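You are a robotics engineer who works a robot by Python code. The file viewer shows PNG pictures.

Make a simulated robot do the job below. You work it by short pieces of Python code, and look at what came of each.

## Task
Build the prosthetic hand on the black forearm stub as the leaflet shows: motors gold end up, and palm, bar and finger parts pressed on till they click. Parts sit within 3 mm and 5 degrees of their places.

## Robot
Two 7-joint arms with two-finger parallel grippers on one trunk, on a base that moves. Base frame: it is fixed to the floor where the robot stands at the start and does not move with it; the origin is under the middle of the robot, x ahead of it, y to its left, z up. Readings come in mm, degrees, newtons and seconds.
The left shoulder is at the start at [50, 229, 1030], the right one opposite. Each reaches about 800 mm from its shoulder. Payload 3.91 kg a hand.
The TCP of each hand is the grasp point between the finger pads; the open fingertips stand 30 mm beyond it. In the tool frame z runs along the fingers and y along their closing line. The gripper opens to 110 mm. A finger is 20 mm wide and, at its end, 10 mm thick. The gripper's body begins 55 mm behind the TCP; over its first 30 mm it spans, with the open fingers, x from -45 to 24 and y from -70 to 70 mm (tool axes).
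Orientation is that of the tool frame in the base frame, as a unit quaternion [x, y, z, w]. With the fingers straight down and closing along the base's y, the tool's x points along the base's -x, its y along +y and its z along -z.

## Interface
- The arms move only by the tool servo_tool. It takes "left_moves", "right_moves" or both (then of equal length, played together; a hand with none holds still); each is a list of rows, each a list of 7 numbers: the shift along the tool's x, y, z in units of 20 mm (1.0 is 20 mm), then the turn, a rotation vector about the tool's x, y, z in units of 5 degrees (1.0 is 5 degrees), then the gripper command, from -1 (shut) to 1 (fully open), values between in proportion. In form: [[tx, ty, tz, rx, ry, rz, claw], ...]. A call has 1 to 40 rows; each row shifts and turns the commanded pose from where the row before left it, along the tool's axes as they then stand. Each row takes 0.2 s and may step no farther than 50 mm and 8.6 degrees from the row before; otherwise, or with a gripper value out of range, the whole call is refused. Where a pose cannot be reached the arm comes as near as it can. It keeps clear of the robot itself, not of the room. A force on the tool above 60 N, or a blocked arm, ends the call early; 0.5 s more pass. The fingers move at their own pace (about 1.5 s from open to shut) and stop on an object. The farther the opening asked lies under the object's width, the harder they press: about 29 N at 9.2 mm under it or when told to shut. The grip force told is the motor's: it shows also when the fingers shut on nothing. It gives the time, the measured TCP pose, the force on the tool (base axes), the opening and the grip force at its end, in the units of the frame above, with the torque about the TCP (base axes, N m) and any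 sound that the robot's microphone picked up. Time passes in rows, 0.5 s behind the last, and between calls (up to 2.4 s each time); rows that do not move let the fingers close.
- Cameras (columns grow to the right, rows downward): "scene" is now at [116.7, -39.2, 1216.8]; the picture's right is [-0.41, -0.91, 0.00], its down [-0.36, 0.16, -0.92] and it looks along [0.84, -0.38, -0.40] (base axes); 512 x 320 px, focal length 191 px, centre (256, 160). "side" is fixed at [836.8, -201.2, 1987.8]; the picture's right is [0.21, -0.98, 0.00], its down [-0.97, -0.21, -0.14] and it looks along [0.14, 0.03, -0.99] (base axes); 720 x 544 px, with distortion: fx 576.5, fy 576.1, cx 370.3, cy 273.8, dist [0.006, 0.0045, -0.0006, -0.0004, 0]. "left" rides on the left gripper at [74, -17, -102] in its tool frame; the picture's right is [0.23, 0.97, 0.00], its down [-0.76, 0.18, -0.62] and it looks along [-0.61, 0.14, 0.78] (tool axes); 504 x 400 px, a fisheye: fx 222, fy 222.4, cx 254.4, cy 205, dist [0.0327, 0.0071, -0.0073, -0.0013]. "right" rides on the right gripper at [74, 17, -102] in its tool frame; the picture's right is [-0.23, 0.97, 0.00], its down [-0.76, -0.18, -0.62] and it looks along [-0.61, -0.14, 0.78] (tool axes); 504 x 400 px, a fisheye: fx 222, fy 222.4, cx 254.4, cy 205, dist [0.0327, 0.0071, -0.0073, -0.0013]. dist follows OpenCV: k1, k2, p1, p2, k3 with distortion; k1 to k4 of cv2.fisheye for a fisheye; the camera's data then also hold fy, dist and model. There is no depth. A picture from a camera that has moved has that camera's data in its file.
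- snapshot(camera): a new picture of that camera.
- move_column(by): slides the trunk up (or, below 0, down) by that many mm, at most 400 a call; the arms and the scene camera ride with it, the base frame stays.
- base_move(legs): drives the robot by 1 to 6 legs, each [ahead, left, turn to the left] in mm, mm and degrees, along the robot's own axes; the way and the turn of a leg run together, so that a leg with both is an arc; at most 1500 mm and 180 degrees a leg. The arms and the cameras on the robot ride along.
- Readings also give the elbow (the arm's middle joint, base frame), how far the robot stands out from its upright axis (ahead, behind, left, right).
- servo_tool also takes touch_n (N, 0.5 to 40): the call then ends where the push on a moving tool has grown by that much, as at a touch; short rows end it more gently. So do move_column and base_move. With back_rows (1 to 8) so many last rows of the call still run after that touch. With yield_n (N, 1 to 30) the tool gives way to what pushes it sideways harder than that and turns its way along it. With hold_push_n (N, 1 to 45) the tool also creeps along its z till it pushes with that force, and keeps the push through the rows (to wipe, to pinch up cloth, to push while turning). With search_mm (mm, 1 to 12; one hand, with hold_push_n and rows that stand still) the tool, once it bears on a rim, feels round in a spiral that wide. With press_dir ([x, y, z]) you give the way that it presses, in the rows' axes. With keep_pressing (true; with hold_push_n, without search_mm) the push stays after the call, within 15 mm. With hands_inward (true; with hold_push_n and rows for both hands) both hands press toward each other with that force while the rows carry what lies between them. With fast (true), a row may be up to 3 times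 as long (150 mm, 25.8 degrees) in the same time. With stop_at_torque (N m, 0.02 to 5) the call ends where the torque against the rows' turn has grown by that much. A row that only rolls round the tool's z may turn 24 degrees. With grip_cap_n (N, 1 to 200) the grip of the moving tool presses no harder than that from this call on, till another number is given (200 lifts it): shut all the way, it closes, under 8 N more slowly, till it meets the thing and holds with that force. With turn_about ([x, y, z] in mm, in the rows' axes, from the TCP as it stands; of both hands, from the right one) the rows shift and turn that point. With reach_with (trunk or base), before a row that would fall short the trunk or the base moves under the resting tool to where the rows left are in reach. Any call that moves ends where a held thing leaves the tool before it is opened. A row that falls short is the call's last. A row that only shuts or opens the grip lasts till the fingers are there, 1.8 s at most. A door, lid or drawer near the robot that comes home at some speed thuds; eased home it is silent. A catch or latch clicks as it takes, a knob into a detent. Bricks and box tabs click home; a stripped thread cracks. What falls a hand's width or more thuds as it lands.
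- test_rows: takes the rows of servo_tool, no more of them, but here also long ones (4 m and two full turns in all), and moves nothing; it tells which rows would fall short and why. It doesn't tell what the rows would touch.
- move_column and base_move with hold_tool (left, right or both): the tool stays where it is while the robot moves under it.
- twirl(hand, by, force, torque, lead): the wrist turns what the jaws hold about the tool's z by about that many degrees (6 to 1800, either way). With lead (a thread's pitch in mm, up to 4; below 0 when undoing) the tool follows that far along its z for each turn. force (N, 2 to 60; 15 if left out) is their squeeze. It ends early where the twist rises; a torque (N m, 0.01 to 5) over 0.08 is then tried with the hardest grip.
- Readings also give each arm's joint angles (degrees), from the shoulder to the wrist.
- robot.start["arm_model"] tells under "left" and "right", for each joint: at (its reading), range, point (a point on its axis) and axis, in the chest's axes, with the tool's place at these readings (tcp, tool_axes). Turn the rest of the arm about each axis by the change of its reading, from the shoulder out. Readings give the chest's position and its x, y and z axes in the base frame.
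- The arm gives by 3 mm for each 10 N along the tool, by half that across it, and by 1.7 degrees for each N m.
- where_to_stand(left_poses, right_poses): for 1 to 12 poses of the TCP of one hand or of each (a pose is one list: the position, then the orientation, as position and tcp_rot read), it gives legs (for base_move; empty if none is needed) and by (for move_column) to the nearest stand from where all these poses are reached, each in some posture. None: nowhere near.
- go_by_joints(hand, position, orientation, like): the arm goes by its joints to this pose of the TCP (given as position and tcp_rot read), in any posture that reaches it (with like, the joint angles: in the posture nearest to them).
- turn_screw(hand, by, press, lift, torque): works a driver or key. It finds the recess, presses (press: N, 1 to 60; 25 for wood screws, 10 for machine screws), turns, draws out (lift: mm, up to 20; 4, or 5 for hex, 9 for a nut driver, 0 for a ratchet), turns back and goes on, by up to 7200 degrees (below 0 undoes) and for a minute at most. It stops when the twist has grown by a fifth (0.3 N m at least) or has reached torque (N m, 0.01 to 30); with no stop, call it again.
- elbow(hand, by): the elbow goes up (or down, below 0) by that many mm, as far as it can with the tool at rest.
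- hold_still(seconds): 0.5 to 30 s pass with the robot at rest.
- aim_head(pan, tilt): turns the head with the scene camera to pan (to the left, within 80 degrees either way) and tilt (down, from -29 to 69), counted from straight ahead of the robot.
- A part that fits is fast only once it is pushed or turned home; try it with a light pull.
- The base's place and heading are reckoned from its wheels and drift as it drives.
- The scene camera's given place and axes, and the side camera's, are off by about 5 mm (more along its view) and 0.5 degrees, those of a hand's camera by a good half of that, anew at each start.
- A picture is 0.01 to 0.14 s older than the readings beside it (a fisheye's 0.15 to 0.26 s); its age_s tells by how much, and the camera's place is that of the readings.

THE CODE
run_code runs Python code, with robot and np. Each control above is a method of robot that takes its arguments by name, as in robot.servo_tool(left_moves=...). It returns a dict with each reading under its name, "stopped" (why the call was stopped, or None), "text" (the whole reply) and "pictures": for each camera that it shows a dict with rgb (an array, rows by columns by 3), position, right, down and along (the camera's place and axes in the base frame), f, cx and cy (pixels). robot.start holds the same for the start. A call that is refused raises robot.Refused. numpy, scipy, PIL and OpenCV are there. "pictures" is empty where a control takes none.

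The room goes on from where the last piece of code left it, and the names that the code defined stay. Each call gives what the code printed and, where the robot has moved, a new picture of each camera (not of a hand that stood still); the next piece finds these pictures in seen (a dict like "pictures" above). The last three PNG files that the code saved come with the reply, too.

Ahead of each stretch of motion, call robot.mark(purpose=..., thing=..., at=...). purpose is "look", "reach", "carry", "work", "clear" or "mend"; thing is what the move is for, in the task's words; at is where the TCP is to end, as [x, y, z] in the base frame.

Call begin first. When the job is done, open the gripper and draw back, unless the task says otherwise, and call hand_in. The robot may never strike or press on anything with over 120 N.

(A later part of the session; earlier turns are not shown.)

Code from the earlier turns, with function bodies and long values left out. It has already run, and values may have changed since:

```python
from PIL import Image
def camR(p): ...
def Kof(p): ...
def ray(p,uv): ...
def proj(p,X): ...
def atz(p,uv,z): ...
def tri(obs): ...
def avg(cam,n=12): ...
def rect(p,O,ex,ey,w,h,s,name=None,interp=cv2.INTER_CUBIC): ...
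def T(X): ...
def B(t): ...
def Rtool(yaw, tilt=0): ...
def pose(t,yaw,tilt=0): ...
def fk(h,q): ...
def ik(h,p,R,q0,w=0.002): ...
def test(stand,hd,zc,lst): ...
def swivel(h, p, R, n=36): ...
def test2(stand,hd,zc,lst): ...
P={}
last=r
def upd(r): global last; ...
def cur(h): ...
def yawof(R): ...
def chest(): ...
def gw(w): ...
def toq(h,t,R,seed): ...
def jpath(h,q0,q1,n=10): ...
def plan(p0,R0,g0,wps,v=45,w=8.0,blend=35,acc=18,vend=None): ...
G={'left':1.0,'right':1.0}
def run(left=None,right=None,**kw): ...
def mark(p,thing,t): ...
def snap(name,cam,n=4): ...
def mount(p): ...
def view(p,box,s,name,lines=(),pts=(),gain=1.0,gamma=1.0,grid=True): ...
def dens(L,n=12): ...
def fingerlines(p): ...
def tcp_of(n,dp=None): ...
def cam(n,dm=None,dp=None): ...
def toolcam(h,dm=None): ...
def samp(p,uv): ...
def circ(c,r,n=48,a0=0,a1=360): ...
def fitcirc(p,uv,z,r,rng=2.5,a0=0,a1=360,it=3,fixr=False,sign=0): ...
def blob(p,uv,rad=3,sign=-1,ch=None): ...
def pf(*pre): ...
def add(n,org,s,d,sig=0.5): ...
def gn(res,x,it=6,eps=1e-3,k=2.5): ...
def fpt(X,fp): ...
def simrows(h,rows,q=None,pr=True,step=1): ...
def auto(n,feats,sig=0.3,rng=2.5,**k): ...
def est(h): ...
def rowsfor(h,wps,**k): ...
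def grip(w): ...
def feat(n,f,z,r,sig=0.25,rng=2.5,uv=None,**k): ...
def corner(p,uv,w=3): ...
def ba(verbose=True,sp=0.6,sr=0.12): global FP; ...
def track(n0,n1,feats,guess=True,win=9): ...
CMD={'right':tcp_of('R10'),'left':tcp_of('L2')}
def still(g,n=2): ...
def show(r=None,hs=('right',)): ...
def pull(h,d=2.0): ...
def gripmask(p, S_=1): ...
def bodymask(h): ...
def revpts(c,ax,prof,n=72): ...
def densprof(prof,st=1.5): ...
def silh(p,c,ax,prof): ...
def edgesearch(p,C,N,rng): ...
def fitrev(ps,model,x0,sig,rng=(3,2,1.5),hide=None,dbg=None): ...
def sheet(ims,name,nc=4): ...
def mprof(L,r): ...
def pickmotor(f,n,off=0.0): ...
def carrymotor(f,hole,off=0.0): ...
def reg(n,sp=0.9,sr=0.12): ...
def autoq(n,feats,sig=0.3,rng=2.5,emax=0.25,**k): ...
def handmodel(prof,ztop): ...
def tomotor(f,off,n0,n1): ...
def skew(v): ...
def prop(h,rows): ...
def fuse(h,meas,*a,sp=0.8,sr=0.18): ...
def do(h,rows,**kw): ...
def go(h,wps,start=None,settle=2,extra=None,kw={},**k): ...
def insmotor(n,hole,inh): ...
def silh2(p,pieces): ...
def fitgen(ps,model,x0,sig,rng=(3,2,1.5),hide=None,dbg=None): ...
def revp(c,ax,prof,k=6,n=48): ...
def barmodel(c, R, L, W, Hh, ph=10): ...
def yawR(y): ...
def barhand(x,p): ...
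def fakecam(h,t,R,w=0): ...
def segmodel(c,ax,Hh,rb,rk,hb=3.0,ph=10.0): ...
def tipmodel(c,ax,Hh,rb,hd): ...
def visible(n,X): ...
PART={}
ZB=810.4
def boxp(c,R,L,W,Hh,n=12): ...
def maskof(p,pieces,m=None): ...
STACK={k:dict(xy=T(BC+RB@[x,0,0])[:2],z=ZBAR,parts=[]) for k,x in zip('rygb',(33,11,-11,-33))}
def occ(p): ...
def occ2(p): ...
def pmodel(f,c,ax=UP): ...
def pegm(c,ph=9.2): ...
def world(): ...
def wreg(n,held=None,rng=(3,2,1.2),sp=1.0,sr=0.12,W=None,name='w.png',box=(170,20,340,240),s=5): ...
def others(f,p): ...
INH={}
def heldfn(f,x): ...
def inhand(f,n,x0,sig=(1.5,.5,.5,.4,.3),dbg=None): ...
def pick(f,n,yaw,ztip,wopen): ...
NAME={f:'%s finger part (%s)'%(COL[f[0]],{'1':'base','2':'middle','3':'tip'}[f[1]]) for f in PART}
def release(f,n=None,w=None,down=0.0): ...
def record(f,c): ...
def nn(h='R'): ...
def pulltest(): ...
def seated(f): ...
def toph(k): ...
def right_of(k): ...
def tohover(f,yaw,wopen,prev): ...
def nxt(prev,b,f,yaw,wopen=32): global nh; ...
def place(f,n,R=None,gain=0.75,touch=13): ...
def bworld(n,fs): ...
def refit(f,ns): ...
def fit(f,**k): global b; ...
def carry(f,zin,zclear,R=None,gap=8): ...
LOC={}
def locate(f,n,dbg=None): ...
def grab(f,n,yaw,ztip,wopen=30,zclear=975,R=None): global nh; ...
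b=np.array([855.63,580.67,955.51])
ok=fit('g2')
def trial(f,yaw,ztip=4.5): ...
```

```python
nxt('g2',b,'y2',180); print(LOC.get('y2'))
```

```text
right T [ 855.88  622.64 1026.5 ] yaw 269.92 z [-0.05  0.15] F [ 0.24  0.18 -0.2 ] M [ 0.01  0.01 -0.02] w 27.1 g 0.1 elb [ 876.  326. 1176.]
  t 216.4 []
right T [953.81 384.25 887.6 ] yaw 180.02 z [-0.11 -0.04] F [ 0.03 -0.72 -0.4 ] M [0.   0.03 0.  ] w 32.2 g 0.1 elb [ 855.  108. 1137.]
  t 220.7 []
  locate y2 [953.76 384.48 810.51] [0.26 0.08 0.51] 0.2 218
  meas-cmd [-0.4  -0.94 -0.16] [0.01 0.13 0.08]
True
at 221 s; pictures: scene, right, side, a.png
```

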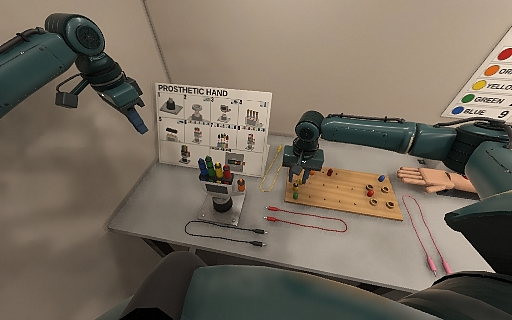

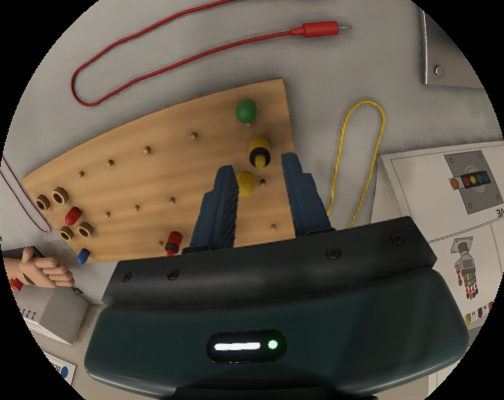

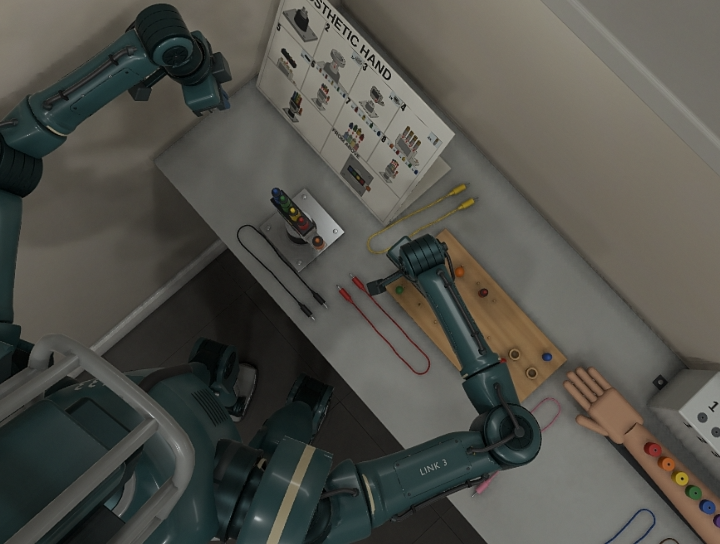

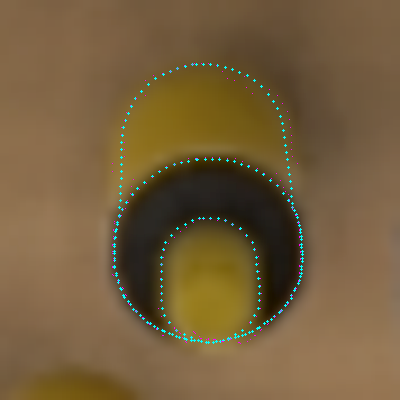

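```python
print(grab('y2',nh,180,4.5,wopen=30,zclear=1017))
```

```text
right T [956.02 385.97 844.  ] yaw 180.13 z [-0.04  0.11] F [ 0.37 -0.35  0.7 ] M [-0.   -0.01  0.02] w 16.1 g 28.5 elb [ 850.  114. 1117.]
  t 223.3 []
  meas-cmd [-0.54  0.76 -0.36] [0.08 0.06 0.18]
  inhand y2 [ 0.78  0.03 34.14 -0.02  0.03] [0.28 0.15 0.41 0.32 0.26] 0.27 164
right T [ 854.81  601.83 1047.7 ] yaw 269.87 z [-0.05  0.15] F [-0.3 -0.1 -0.2] M [ 0.01 -0.02 -0.02] w 16.1 g 29.5 elb [ 883.  306. 1199.]
  t 227.6 []
  inhand y2 [ 0.94  0.07 34.1  -0.4   0.1 ] [0.19 0.13 0.15 0.35 0.24] 0.31 165
  wreg R79 dp [1.27 0.48 0.42] [ 0.    0.01 -0.04] tcp [ 855.74  602.81 1048.56] z [-0.04  0.18] yaw 269.85 {'r1': (230, 0.22), 'y1': (97, 0.38), 'g2': (31, 0.21), 'b2': (46, 0.19), 'bar': (147, 0.21), 'o1': (192, 0.19), 'shelf': (26, 0.5), 'plate': (284, 0.19)}
  meas-cmd [ 0.16  1.23 -0.25] [ 0.18  0.04 -0.15]
bottom [ 855.68  602.08 1014.42] target [855.58 602.28] 997.4612159879368
R79
at 228 s; pictures: scene, right, side, a.png, w.png
```

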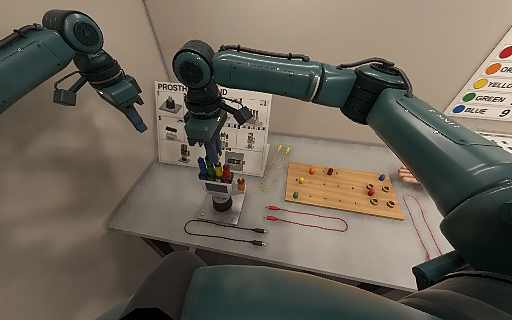

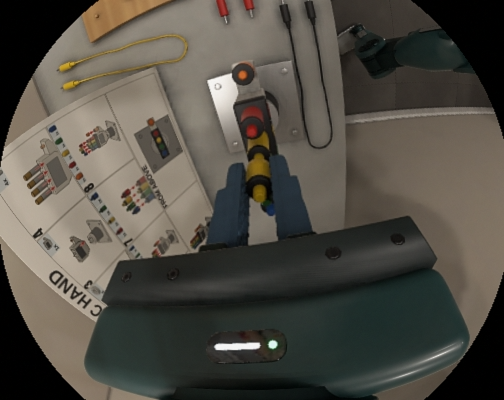

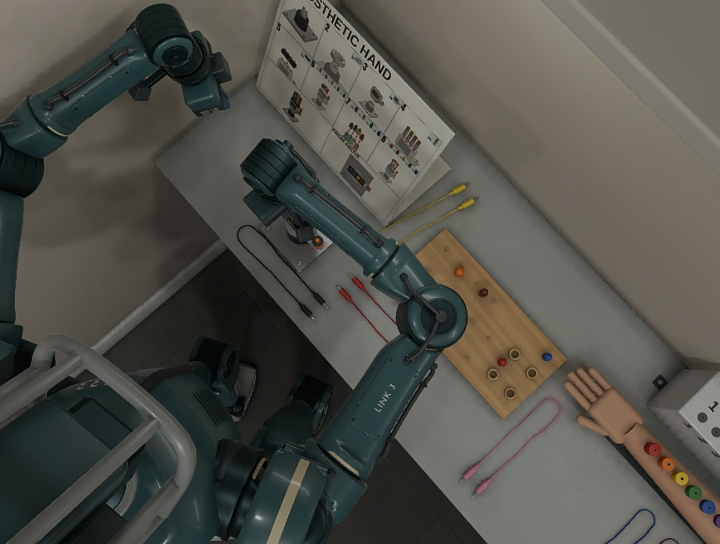

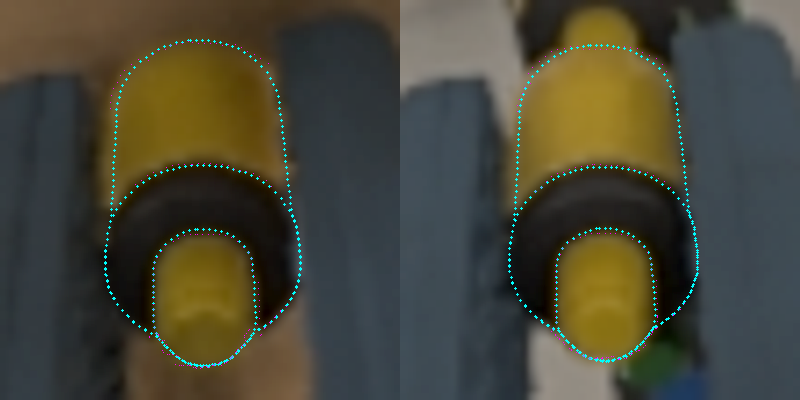

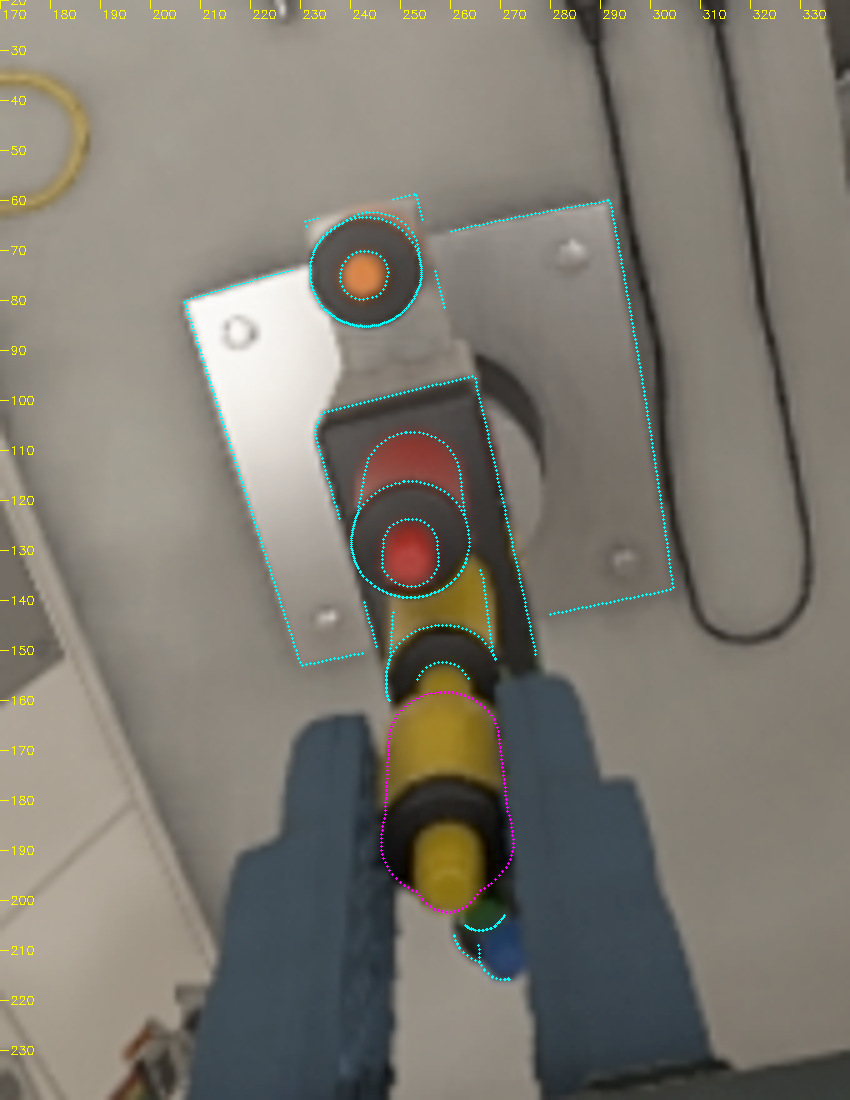

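```python
ok=fit('y2'); print(ok,b)
```

```text
bottom [ 855.68  602.08 1014.42] peg [855.58 602.28] 997.4612159879368 -> tcp [ 855.65  603.03 1031.59]
right T [ 856.39  601.37 1038.8 ] yaw 269.87 z [0.21 0.41] F [-0.42  0.07  0.6 ] M [-0.01  0.01 -0.04] w 16.1 g 28.9 elb [ 885.  304. 1193.]
  t 229.7 ['heard: pop', "stopped in row 8 (right hand): the force on the tool changed by as much as was asked; the commanded pose now lies on the row's line, as far along as the tool got"]
  seat z expected 1031.6 got 1038.8
snap False
  inhand y2 [ 1.28  0.15 33.68 -0.66  0.07] [0.24 0.14 0.39 0.34 0.24] 0.3 165
  wreg R80 dp [-0.07 -0.27 -0.32] [ 0.02 -0.03 -0.02] tcp [ 856.74  601.58 1038.36] z [0.21 0.45] yaw 269.82 {'r1': (246, 0.22), 'y1': (49, 0.73), 'g2': (67, 0.43), 'b2': (34, 0.13), 'bar': (149, 0.29), 'o1': (199, 0.2), 'shelf': (32, 0.3), 'plate': (300, 0.2)}
bottom [ 856.71  600.56 1004.67] peg [855.58 602.28] 997.4612159879368
False [ 856.71  600.56 1004.67]
at 230 s; pictures: scene, right, side, w.png
```

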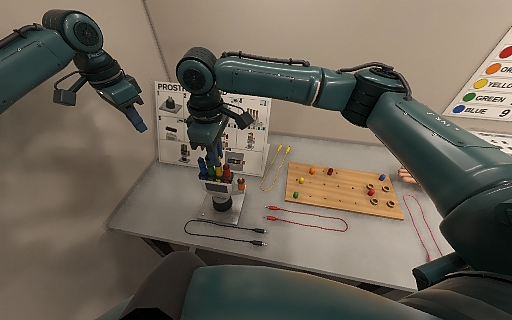

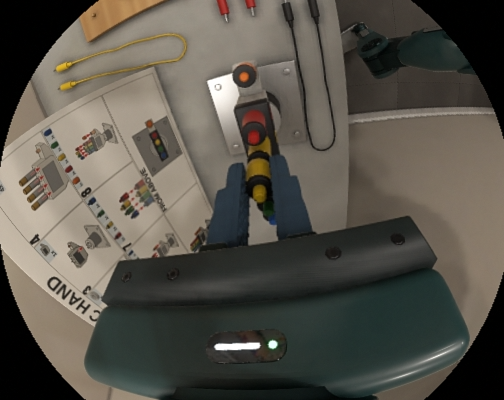

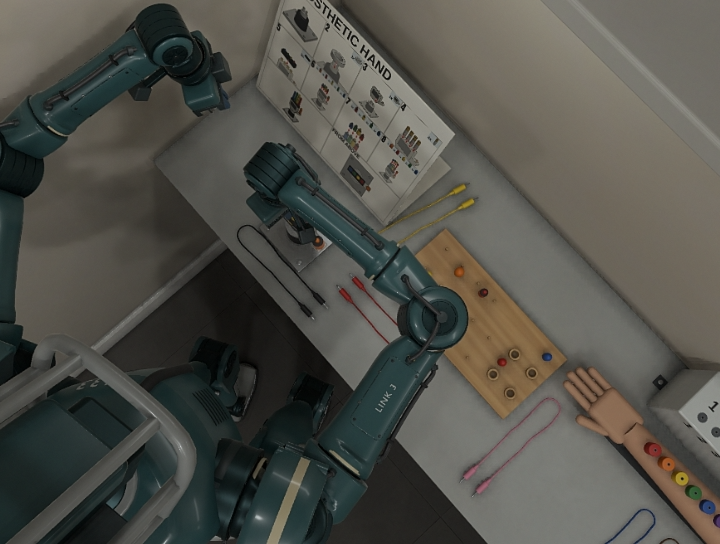

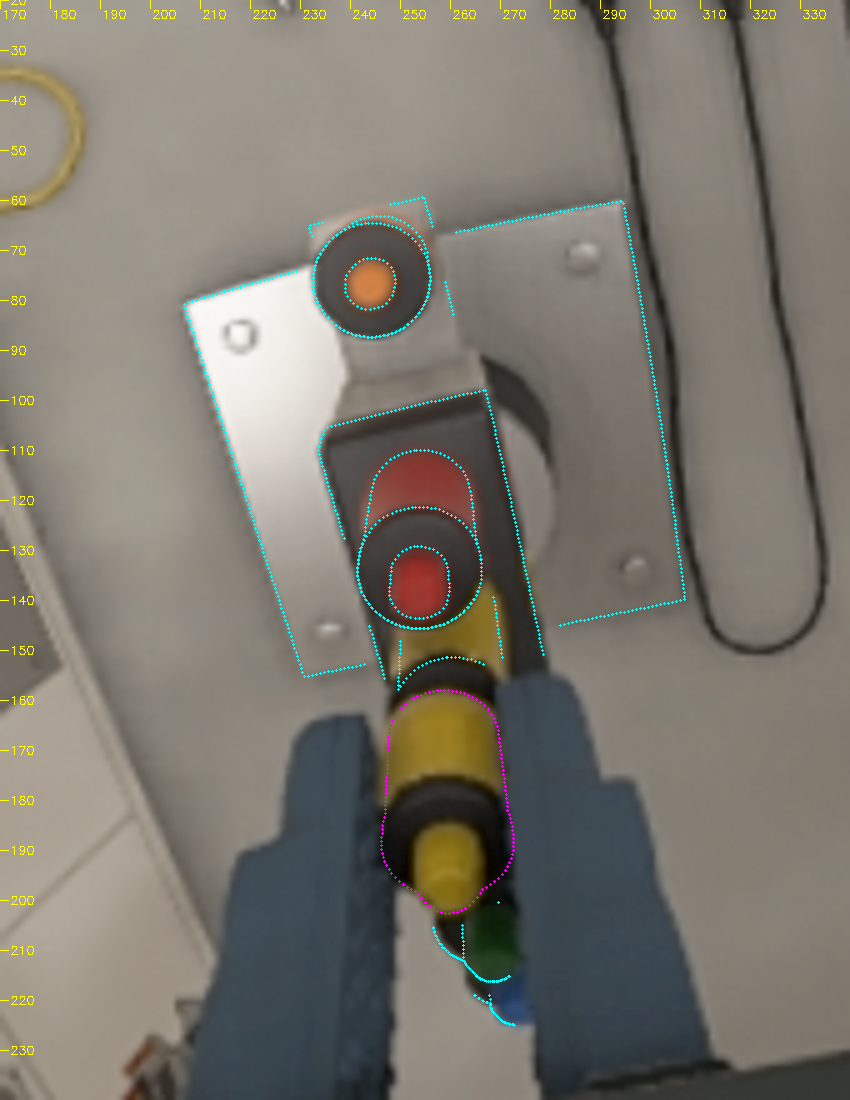

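```python
n=nn('L'); snap(n,'left'); print(n)
import inspect
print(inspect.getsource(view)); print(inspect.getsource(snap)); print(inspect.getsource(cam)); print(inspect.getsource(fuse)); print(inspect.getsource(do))
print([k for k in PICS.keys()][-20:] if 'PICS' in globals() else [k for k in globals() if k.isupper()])
```

```text
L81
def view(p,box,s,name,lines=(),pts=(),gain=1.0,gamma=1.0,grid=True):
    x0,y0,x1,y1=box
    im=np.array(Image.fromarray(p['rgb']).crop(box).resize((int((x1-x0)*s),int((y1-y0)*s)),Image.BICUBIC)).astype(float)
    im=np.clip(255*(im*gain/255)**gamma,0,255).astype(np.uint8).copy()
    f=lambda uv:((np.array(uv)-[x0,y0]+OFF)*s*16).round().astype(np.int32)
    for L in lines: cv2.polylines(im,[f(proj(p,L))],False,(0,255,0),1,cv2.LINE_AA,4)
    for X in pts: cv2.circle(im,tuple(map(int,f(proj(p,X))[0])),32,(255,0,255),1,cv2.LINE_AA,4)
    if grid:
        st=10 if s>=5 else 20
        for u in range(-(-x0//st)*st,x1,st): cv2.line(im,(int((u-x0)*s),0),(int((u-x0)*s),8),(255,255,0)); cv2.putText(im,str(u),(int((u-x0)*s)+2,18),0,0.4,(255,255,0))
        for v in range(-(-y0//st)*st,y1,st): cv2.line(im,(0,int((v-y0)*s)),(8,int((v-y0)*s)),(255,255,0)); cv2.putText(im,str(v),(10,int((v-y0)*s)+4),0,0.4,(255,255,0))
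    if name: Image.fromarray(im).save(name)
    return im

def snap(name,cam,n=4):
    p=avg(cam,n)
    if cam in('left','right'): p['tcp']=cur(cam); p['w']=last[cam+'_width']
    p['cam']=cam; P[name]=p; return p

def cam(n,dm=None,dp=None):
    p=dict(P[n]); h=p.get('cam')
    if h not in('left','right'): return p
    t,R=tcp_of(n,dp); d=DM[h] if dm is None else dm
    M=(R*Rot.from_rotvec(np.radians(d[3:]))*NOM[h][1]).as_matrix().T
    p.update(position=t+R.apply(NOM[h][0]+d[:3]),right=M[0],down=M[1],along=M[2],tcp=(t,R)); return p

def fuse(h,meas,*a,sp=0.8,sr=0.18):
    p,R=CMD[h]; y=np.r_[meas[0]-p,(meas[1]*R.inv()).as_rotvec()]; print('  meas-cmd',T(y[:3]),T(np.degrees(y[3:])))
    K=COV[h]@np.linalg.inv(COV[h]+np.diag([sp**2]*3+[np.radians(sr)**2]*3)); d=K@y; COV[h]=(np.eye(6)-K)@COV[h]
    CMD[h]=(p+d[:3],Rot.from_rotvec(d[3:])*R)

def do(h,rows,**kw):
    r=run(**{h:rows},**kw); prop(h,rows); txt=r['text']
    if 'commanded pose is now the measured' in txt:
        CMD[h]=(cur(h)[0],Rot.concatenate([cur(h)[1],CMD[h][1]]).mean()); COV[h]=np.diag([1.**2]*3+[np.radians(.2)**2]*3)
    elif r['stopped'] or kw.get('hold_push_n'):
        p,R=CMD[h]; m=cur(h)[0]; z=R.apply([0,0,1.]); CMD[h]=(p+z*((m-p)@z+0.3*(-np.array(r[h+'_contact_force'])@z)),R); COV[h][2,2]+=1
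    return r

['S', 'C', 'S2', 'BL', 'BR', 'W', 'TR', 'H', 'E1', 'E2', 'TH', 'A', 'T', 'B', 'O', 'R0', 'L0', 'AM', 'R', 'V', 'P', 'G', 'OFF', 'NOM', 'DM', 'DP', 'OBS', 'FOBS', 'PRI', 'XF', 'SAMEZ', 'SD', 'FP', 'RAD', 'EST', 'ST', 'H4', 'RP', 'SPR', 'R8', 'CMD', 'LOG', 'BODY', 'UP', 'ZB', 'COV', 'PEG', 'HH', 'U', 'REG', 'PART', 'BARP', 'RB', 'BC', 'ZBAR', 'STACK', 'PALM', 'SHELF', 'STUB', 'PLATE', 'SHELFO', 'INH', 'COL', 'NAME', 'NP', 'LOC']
at 230 s; pictures: none, as the robot has not moved
```

```python
print(list(P.keys())[-12:])
Ls=[k for k in P if k.startswith('L')][-2:]
ims=[view(cam(k),(70,80,170,200),8,None,gamma=0.7) for k in Ls]
Image.fromarray(np.hstack(ims)).save('a.png')
ims=[view(cam(k),(225,100,295,235),8,None,gamma=0.7) for k in ('R79','R80')]
Image.fromarray(np.hstack(ims)).save('b.png')
print(T(CMD['right'][0]), last['text'])
```

```text
['R70', 'L71', 'R72', 'R73', 'R74', 'R75', 'R76', 'L77', 'R78', 'R79', 'R80', 'L81']
[ 855.58  602.08 1038.62] time: 229.7
left_position: [1192.0, 134.9, 1084.4]
left_tcp_rot: [0.526, 0.849, -0.029, 0.044]
left_contact_force: [0.1, -0.3, 0.1]
left_ft_torque: [0.0, 0.06, 0.0]
left_width: 4.7
left_gripper_force: 0.1
left_joint angles: [86.6, 23.8, -71.9, 66.8, 81.9, -98.1, -13.6]
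left_elbow: [978.6, 365.0, 1205.0]
right_position: [1046.3, -17.3, 1038.8]
right_tcp_rot: [-0.453, 0.892, 0.0, 0.004]
right_contact_force: [-0.3, 0.3, 0.6]
right_ft_torque: [0.0, 0.01, -0.04]
right_width: 16.1
right_gripper_force: 28.9
right_joint angles: [84.7, 18.3, -80.9, 90.9, 84.8, -97.0, 9.6]
right_elbow: [895.2, -274.5, 1192.7]
right joints allow a turn about the tool's z of: [160.0, -180.0]
trunk travel left (down, up): [-436.0, 67.0]
robot x, y, heading: [590.5, 76.1, -8.6]
stands out: [641.0, 295.0, 408.0, 369.0]
chest position: [591.6, 79.8, 1216.1]
chest axes: [[0.9894, -0.1454, -0.0001], [0.1454, 0.9894, -0.0001], [0.0001, 0.0, 1.0]]
head pan, tilt: [-17.0, 46.0]
heard: pop
stopped in row 8 (right hand): the force on the tool changed by as much as was asked; the commanded pose now lies on the row's line, as far along as the tool got
at 230 s; pictures: a.png, b.png
```

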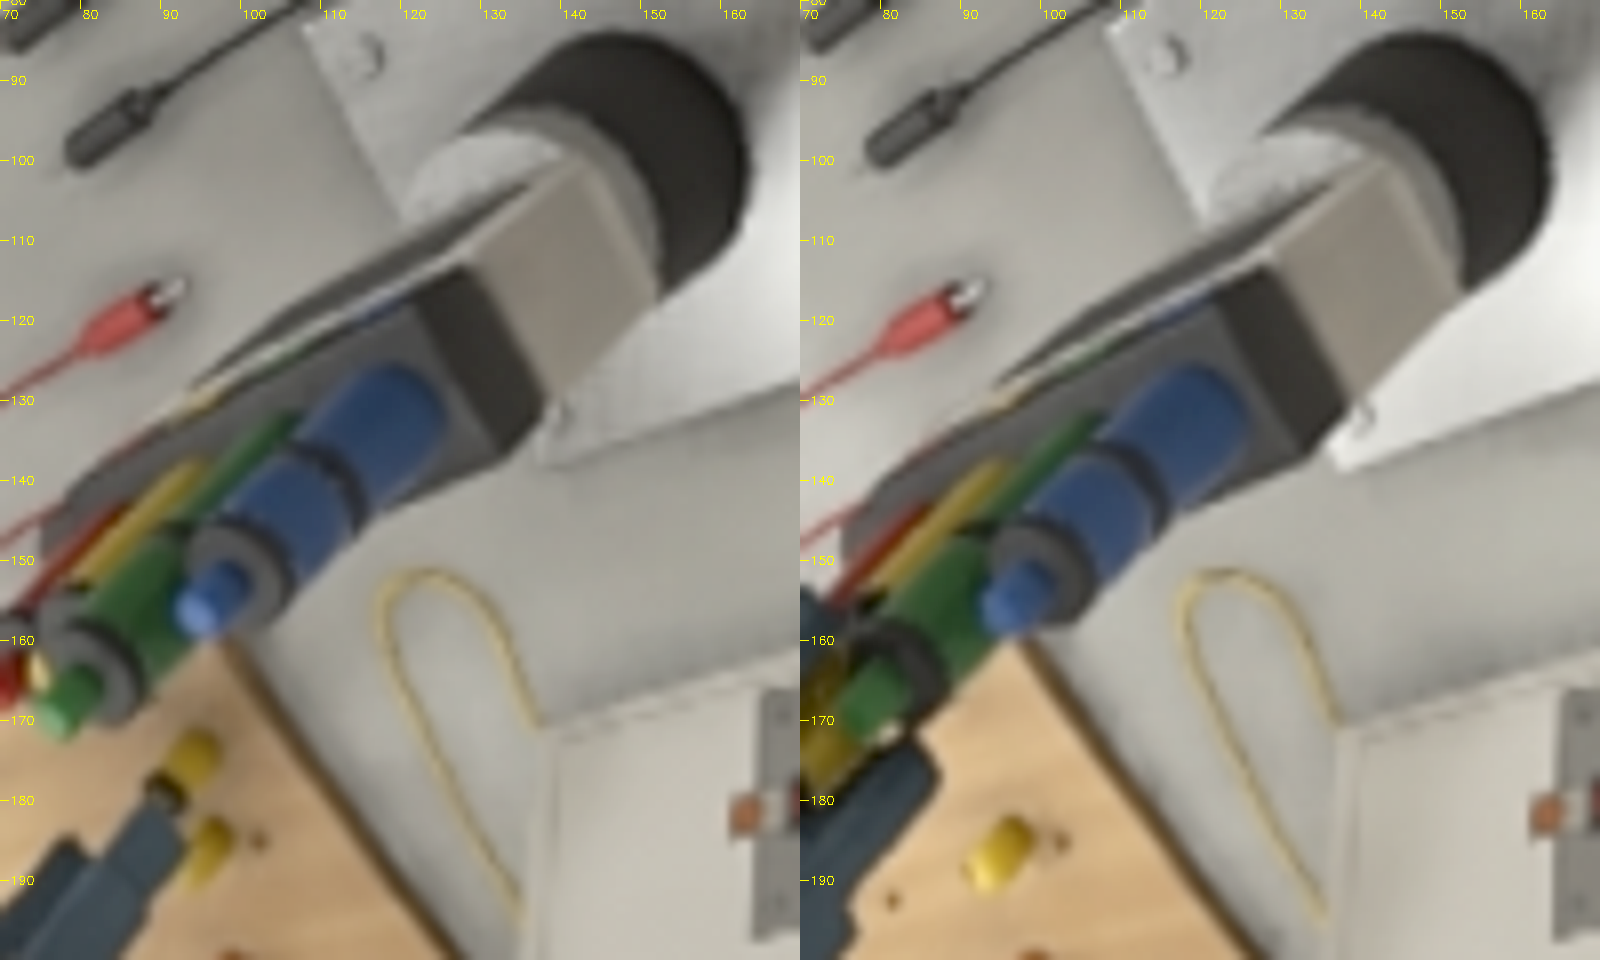

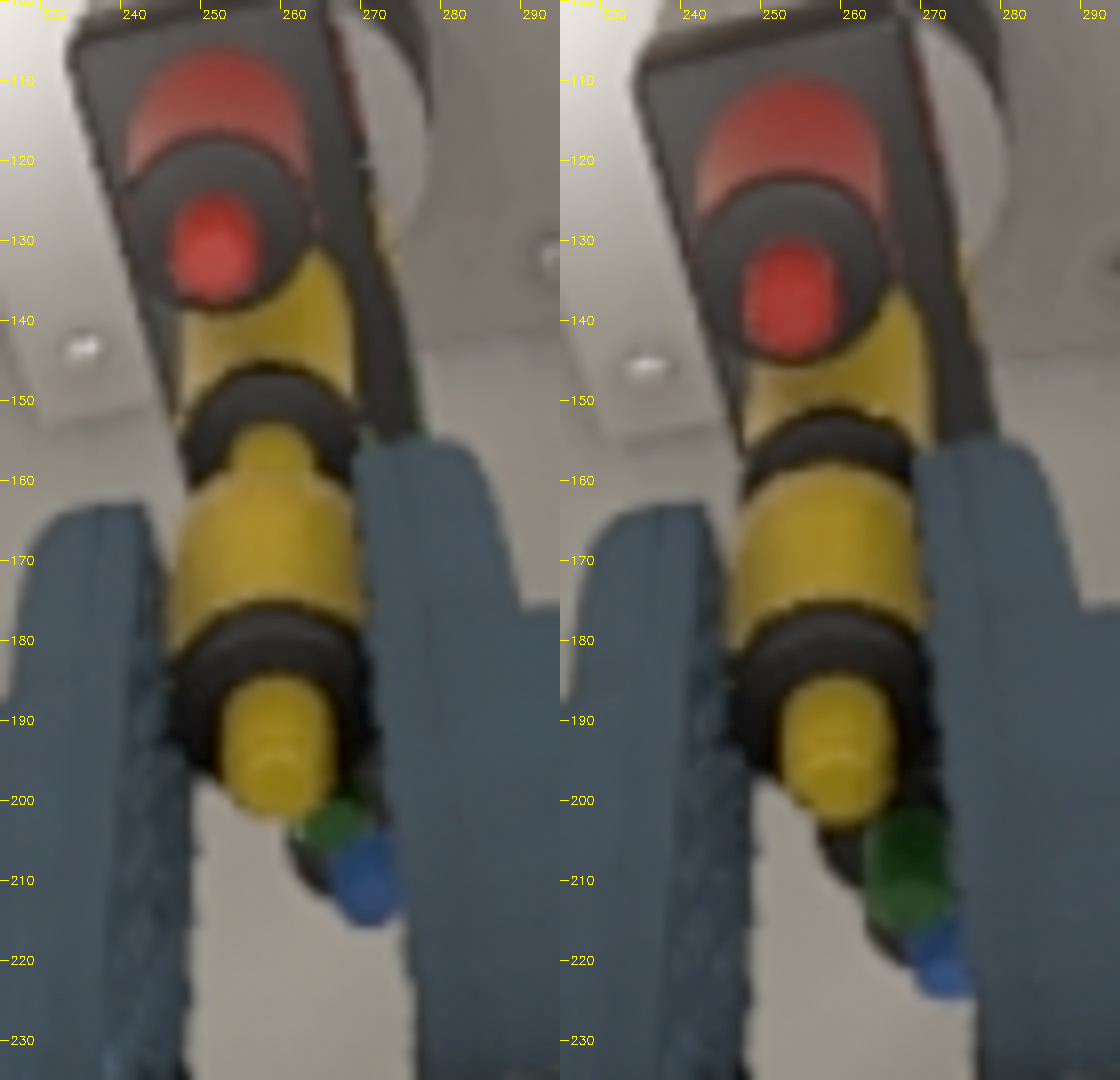

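```python
c1=STACK['y']['parts'][0][1]
def hideY(p):
    m=gripmask(p); maskof(p,heldfn('y2',INH['y2'])(p)[0],m); maskof(p,pmodel('r1',STACK['r']['parts'][0][1])[0],m); return m
dbg=[]
for n in ('R79','R80'):
    x,sd,q,k=fitgen(cam(n),lambda x,p:pmodel('y1',c1+B([0,0,x[2]])-B([0,0,0]),B([x[0]/57.3,x[1]/57.3,1])-B([0,0,0]))[:2],[0,0,0],[3,3,0.1],dbg=dbg,hide=hideY,rng=(3,2,1.5)); print(n,x,sd,q,k,'peg top',x[:2]/57.3*51+T(c1)[:2])
sheet(dbg,'a.png')
```

```text
R79 [-0.25  0.37  0.  ] [0.16 0.21 0.1 ] 0.26 96 peg top [855.36 602.61]
R80 [ 0.98 -0.95  0.  ] [0.22 0.21 0.1 ] 0.39 68 peg top [856.45 601.44]
at 230 s; pictures: a.png
```

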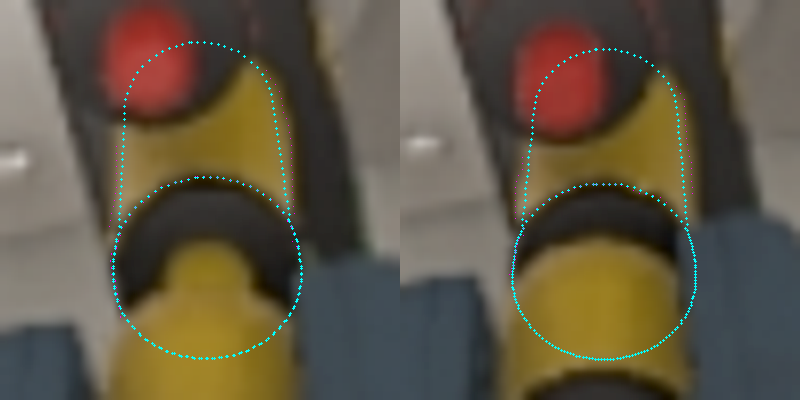

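```python
mark('mend',NAME['y2'],[855.6,603.2,1031])
x=INH['y2']=0.5*(INH['y2']+np.array([1.28,0.15,33.68,-0.66,0.07]))
t,Rn=tcp_of('R80'); t0=T(t); bb=T(t+Rn.apply(x[:3])); d=np.array([855.5,602.4])-bb[:2]; print(bb,d)
r=go('right',[([t0[0]+0.85*d[0],t0[1]+0.85*d[1],t0[2]-0.3],None,None),([t0[0]+0.85*d[0],t0[1]+0.85*d[1],t0[2]-4],None,None)],start=(t,Rn),settle=2,v=1.0,acc=1,blend=0.5,kw=dict(touch_n=6))
b=seated('y2')
```

```text
[ 856.77  600.79 1004.45] [-1.27  1.61]
right T [ 854.88  603.61 1032.8 ] yaw 269.77 z [ 0.36 -0.05] F [-0.66 -0.11  0.  ] M [ 0.    0.   -0.03] w 16.1 g 28.6 elb [ 884.  304. 1188.]
  t 231.7 []
  inhand y2 [ 1.55  0.1  33.41 -1.    0.14] [0.24 0.14 0.39 0.33 0.25] 0.3 165
  wreg R82 dp [0.32 0.2  0.17] [ 0.02  0.09 -0.06] tcp [ 855.23  603.65 1033.26] z [ 0.24 -0.05] yaw 269.76 {'r1': (258, 0.21), 'y1': (57, 0.61), 'g2': (97, 0.29), 'b2': (41, 0.2), 'bar': (149, 0.21), 'o1': (206, 0.19), 'shelf': (31, 0.5), 'plate': (302, 0.29)}
bottom [855.26 602.07 999.86] peg [855.58 602.28] 997.4612159879368
at 232 s; pictures: scene, right, side, w.png
```

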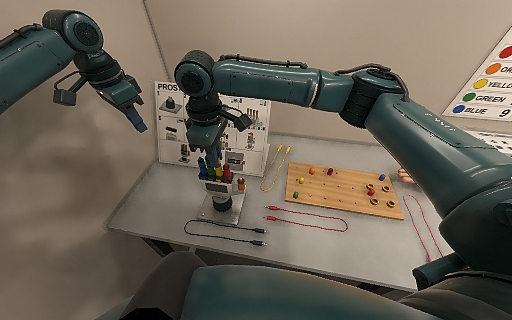

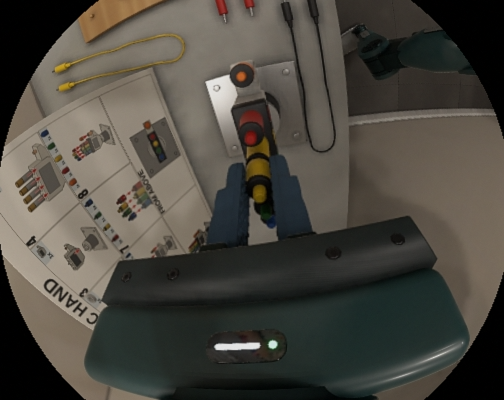

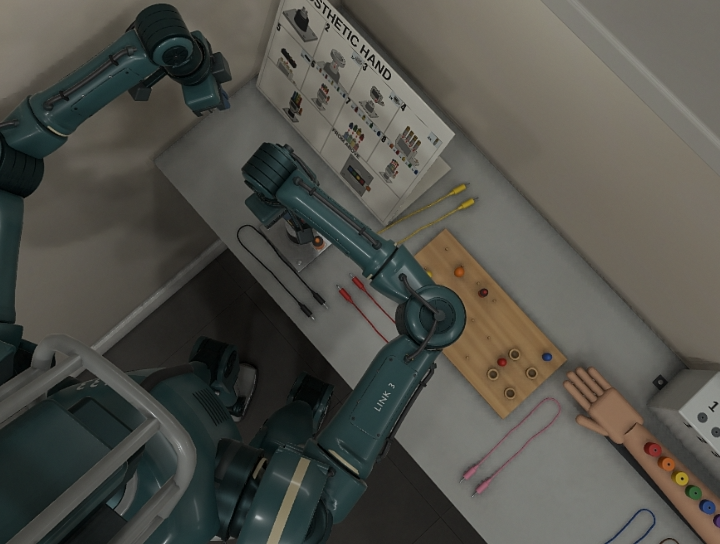

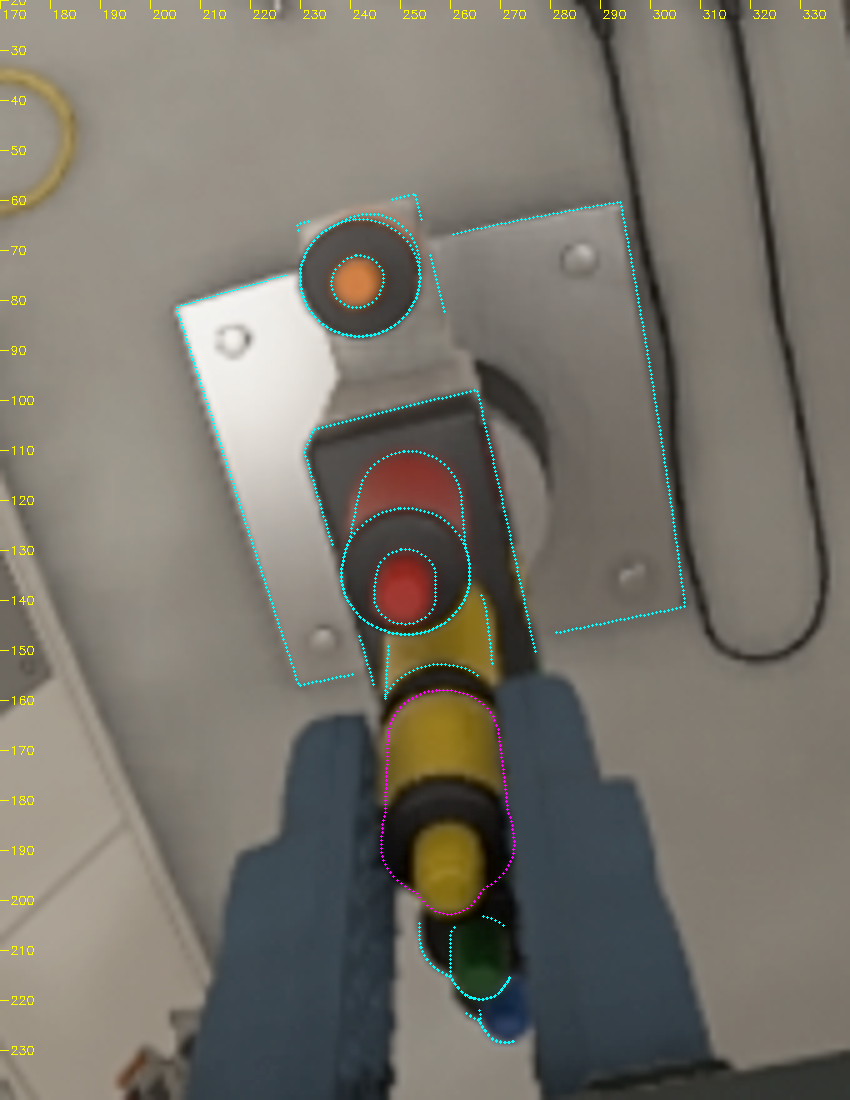

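```python
mark('work',NAME['y2'],[855.4,603.5,1031])
t0=T(CMD['right'][0])
r=go('right',[([t0[0]+0.2,t0[1],t0[2]-16],None,None)],settle=0,v=2.2,acc=3,blend=0.5,kw=dict(touch_n=14))
print([l for l in r['text'].split('\n') if 'heard' in l]); b=seated('y2')
```

```text
right T [ 854.49  602.96 1030.1 ] yaw 270.03 z [ 0.2 -0.1] F [-0.92 -2.65 -0.4 ] M [-0.08  0.02  0.05] w 16.1 g 29.3 elb [ 886.  309. 1186.]
  t 233.5 ['heard: snap, snap', "stopped in row 6 (right hand): the force on the tool changed by as much as was asked; the commanded pose now lies on the row's line, as far along as the tool got"]
['heard: snap, snap']
  inhand y2 [ 1.52  0.07 33.33 -1.06  0.13] [0.25 0.14 0.39 0.34 0.24] 0.31 166
  wreg R83 dp [ 0.85 -0.13  0.47] [-0.04  0.07 -0.04] tcp [ 855.48  603.44 1030.87] z [ 0.08 -0.21] yaw 269.97 {'r1': (258, 0.23), 'y1': (44, 0.79), 'g2': (110, 0.19), 'b2': (38, 0.12), 'bar': (148, 0.21), 'o1': (208, 0.2), 'shelf': (34, 0.4), 'plate': (298, 0.39)}
bottom [855.45 601.8  997.54] peg [855.58 602.28] 997.4612159879368
at 233 s; pictures: scene, side, w.png
```

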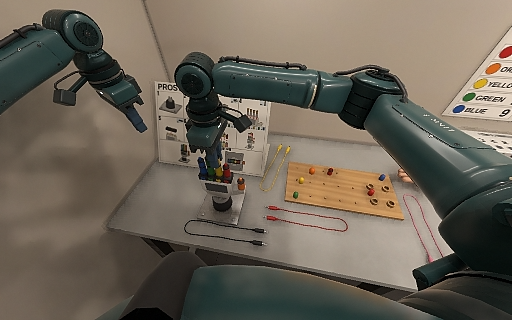

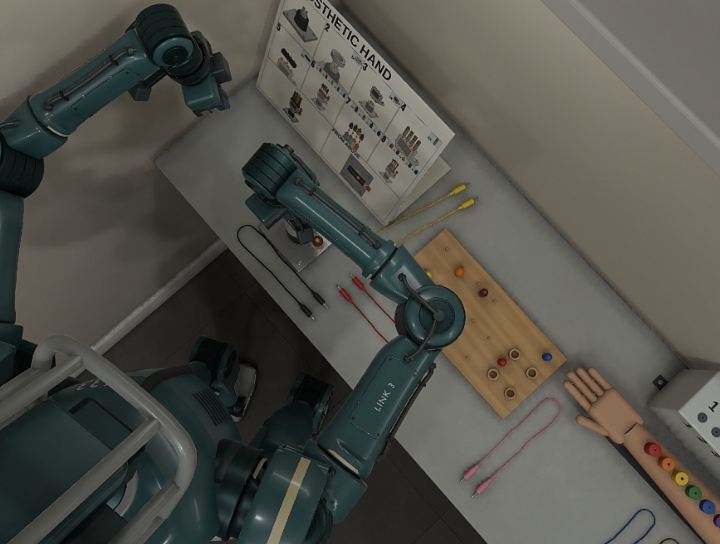

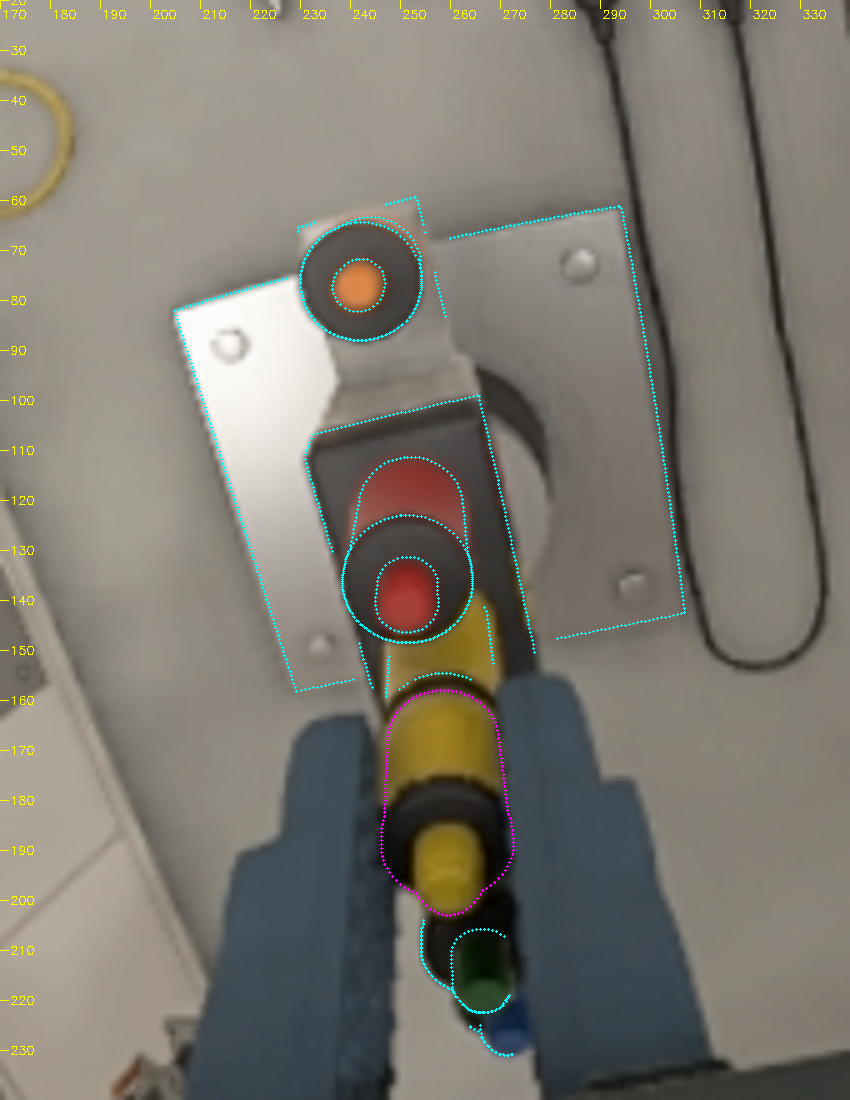

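```python
ok=pulltest(); print(ok)
if ok: b=seated('y2')
```

```text
right T [ 854.47  602.82 1030.1 ] yaw 270.03 z [ 0.2 -0.1] F [-0.55 -0.77 -1.  ] M [-0.01  0.03  0.01] w 16.1 g 29.0 elb [ 885.  308. 1187.]
  t 235.2 ["stopped in row 6 (right hand): the force on the tool changed by as much as was asked; the commanded pose now lies on the row's line, as far along as the tool got"]
  pull: moved 0.0
True
  inhand y2 [ 1.54  0.06 33.28 -1.12  0.11] [0.25 0.14 0.4  0.34 0.24] 0.31 165
  wreg R84 dp [0.81 0.03 0.41] [-0.    0.05 -0.05] tcp [ 855.44  603.4  1030.8 ] z [ 0.1  -0.12] yaw 269.97 {'r1': (260, 0.28), 'y1': (45, 0.7), 'g2': (108, 0.27), 'b2': (38, 0.13), 'bar': (149, 0.21), 'o1': (209, 0.19), 'shelf': (34, 0.3), 'plate': (304, 0.2)}
bottom [855.44 601.79 997.53] peg [855.58 602.28] 997.4612159879368
at 235 s; pictures: scene, side, w.png
```

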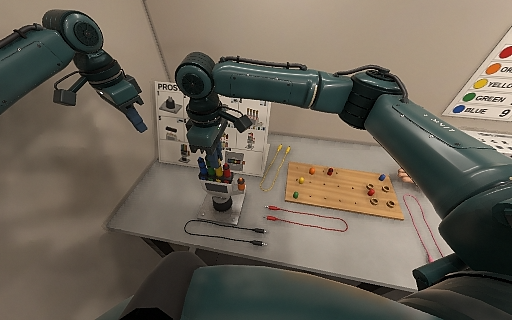

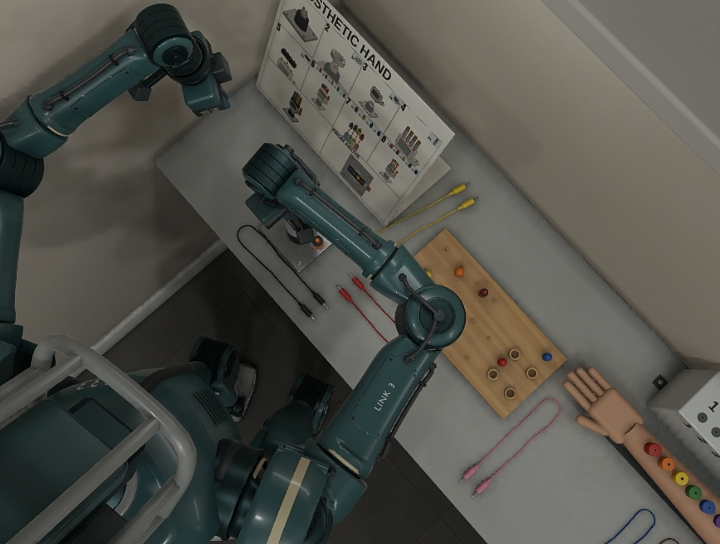

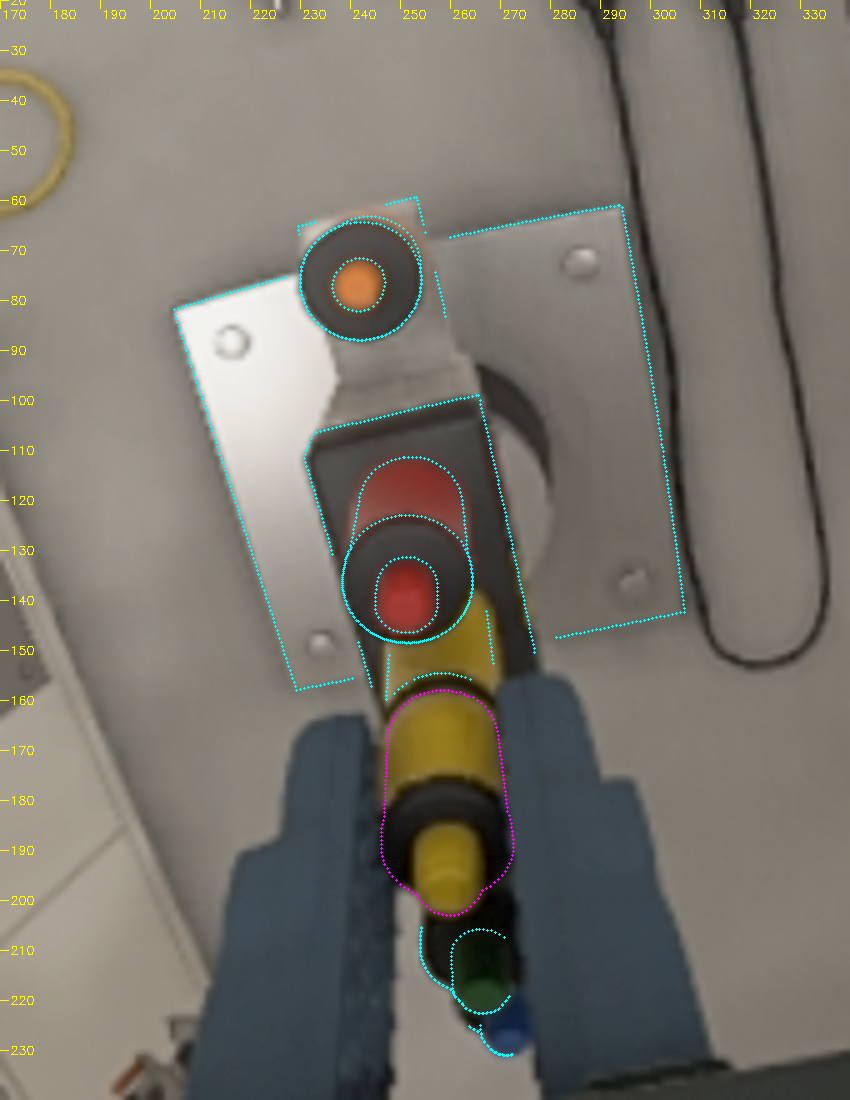

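```python
def enter(f,n,R=None,gain=0.75,touch=3.0,stop=3.5):
    """slide the held part onto its peg with a light touch, ending just above the seat"""
    s=STACK[f[0]]; x=INH[f]; t,Rn=tcp_of(n); R=R or Rtool(270); bb=T(t+Rn.apply(x[:3])); tg=np.array([*s['xy'],s['z']])-T(R.apply(x[:3])); t0=T(t)
    tg[:2]=t0[:2]+gain*(tg[:2]-t0[:2]); print('  bottom',bb,'peg',s['xy'],s['z'],'-> tcp',tg)
    mark('work',NAME[f],tg); R0=CMD['right'][1]
    z1=min(t0[2]-1.5,tg[2]+11.5); rows=plan(t,R0,G['right'],[([tg[0],tg[1],z1],R,None)],v=3.2,acc=4)
    h=z1-(tg[2]+stop); k=int(np.ceil(h/1.4)); dn=list(map(float,R.inv().apply([0,0,-h/k])/20))+[0,0,0,G['right']]
    r=do('right',rows+[dn]*k+still(G['right'],1),touch_n=touch); return r
def press(f,d=(0,0),touch=12,v=2.2):
    t0=T(CMD['right'][0]); z=T(cur('right')[0])[2]
    r=go('right',[([t0[0]+d[0],t0[1]+d[1],t0[2]-1.5],None,None),([t0[0]+d[0],t0[1]+d[1],t0[2]-17],None,None)],settle=0,v=v,acc=3,blend=0.5,kw=dict(touch_n=touch))
    print('  sank %.1f'%(z-T(cur('right')[0])[2])); return 'snap' in r['text'] and 'pop' not in r['text'] and bool(r['stopped'])
def fit2(f,R=None):
    global b
    r=enter(f,nh,R); b=seated(f); s=STACK[f[0]]
    F=T(np.array(r['right_contact_force'],float))-T(np.zeros(3)); print('  F(T)',F)
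    if 'pop' in r['text'] or b[2]-s['z']>5.5: print('NOT ON'); return False
    d=0.5*(s['xy']-b[:2])+0.12*F[:2]; d=d*(np.abs(d)>0.25); print('  correct',d)
    ok=press(f,d); print('snap',ok)
    if ok: ok=pulltest(); print('holds',ok)
    b=seated(f); return ok
b=np.array([855.45,602.1,997.5])
nxt('y2',b,'r2',270)
if LOC.get('r2'): print(grab('r2',nh,270,4.5,wopen=30,zclear=1012))
```

```text
right T [ 854.47  602.82 1030.2 ] yaw 270.03 z [ 0.2 -0.1] F [-0.94  1.29 -0.9 ] M [ 0.02  0.02 -0.03] w 26.0 g 0.1 elb [ 885.  308. 1187.]
  t 235.8 []
right T [1040.25  262.5   886.1 ] yaw 270.03 z [0. 0.] F [-0.41 -0.79 -1.1 ] M [-0.03  0.03  0.01] w 31.0 g 0.0 elb [ 833.   60. 1153.]
  t 239.3 []
  locate r2 [1042.28  262.39  810.19] [0.08 0.25 0.5 ] 0.19 213
  meas-cmd [-1.69 -0.02  1.83] [ 0.02 -0.01  0.07]
right T [1044.31  261.    843.1 ] yaw 270.03 z [-0.05 -0.1 ] F [0.38 1.01 0.2 ] M [ 0.02 -0.01 -0.03] w 16.3 g 29.1 elb [ 838.   71. 1138.]
  t 241.7 []
  meas-cmd [ 0.26 -1.21 -1.25] [-0.02  0.05 -0.01]
  inhand r2 [-1.62  0.03 33.76  0.3  -0.01] [0.27 0.14 0.41 0.31 0.26] 0.19 162
right T [ 854.56  579.39 1043.1 ] yaw 270.03 z [-0.05 -0.1 ] F [-0.06  0.08  0.1 ] M [-0.02 -0.04  0.01] w 16.3 g 29.5 elb [ 891.  286. 1187.]
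  t 245.0 []
  inhand r2 [-1.29  0.01 33.73 -0.34  0.03] [0.16 0.13 0.15 0.34 0.25] 0.3 161
  wreg R89 dp [0.92 0.85 0.36] [ 0.02  0.05 -0.05] tcp [ 855.8   579.93 1043.62] z [-0.12 -0.  ] yaw 270.01 {'r1': (129, 0.32), 'y2': (87, 0.27), 'g2': (69, 0.55), 'b2': (6, 0.34), 'bar': (108, 0.23), 'o1': (197, 0.12), 'shelf': (26, 0.35), 'plate': (254, 0.2)}
  meas-cmd [0.2  0.02 0.27] [-0.    0.12  0.01]
bottom [ 855.71  581.45 1009.86] target [855.59 580.61] 992.3871543419639
R89
at 245 s; pictures: scene, right, side, a.png, w.png
```

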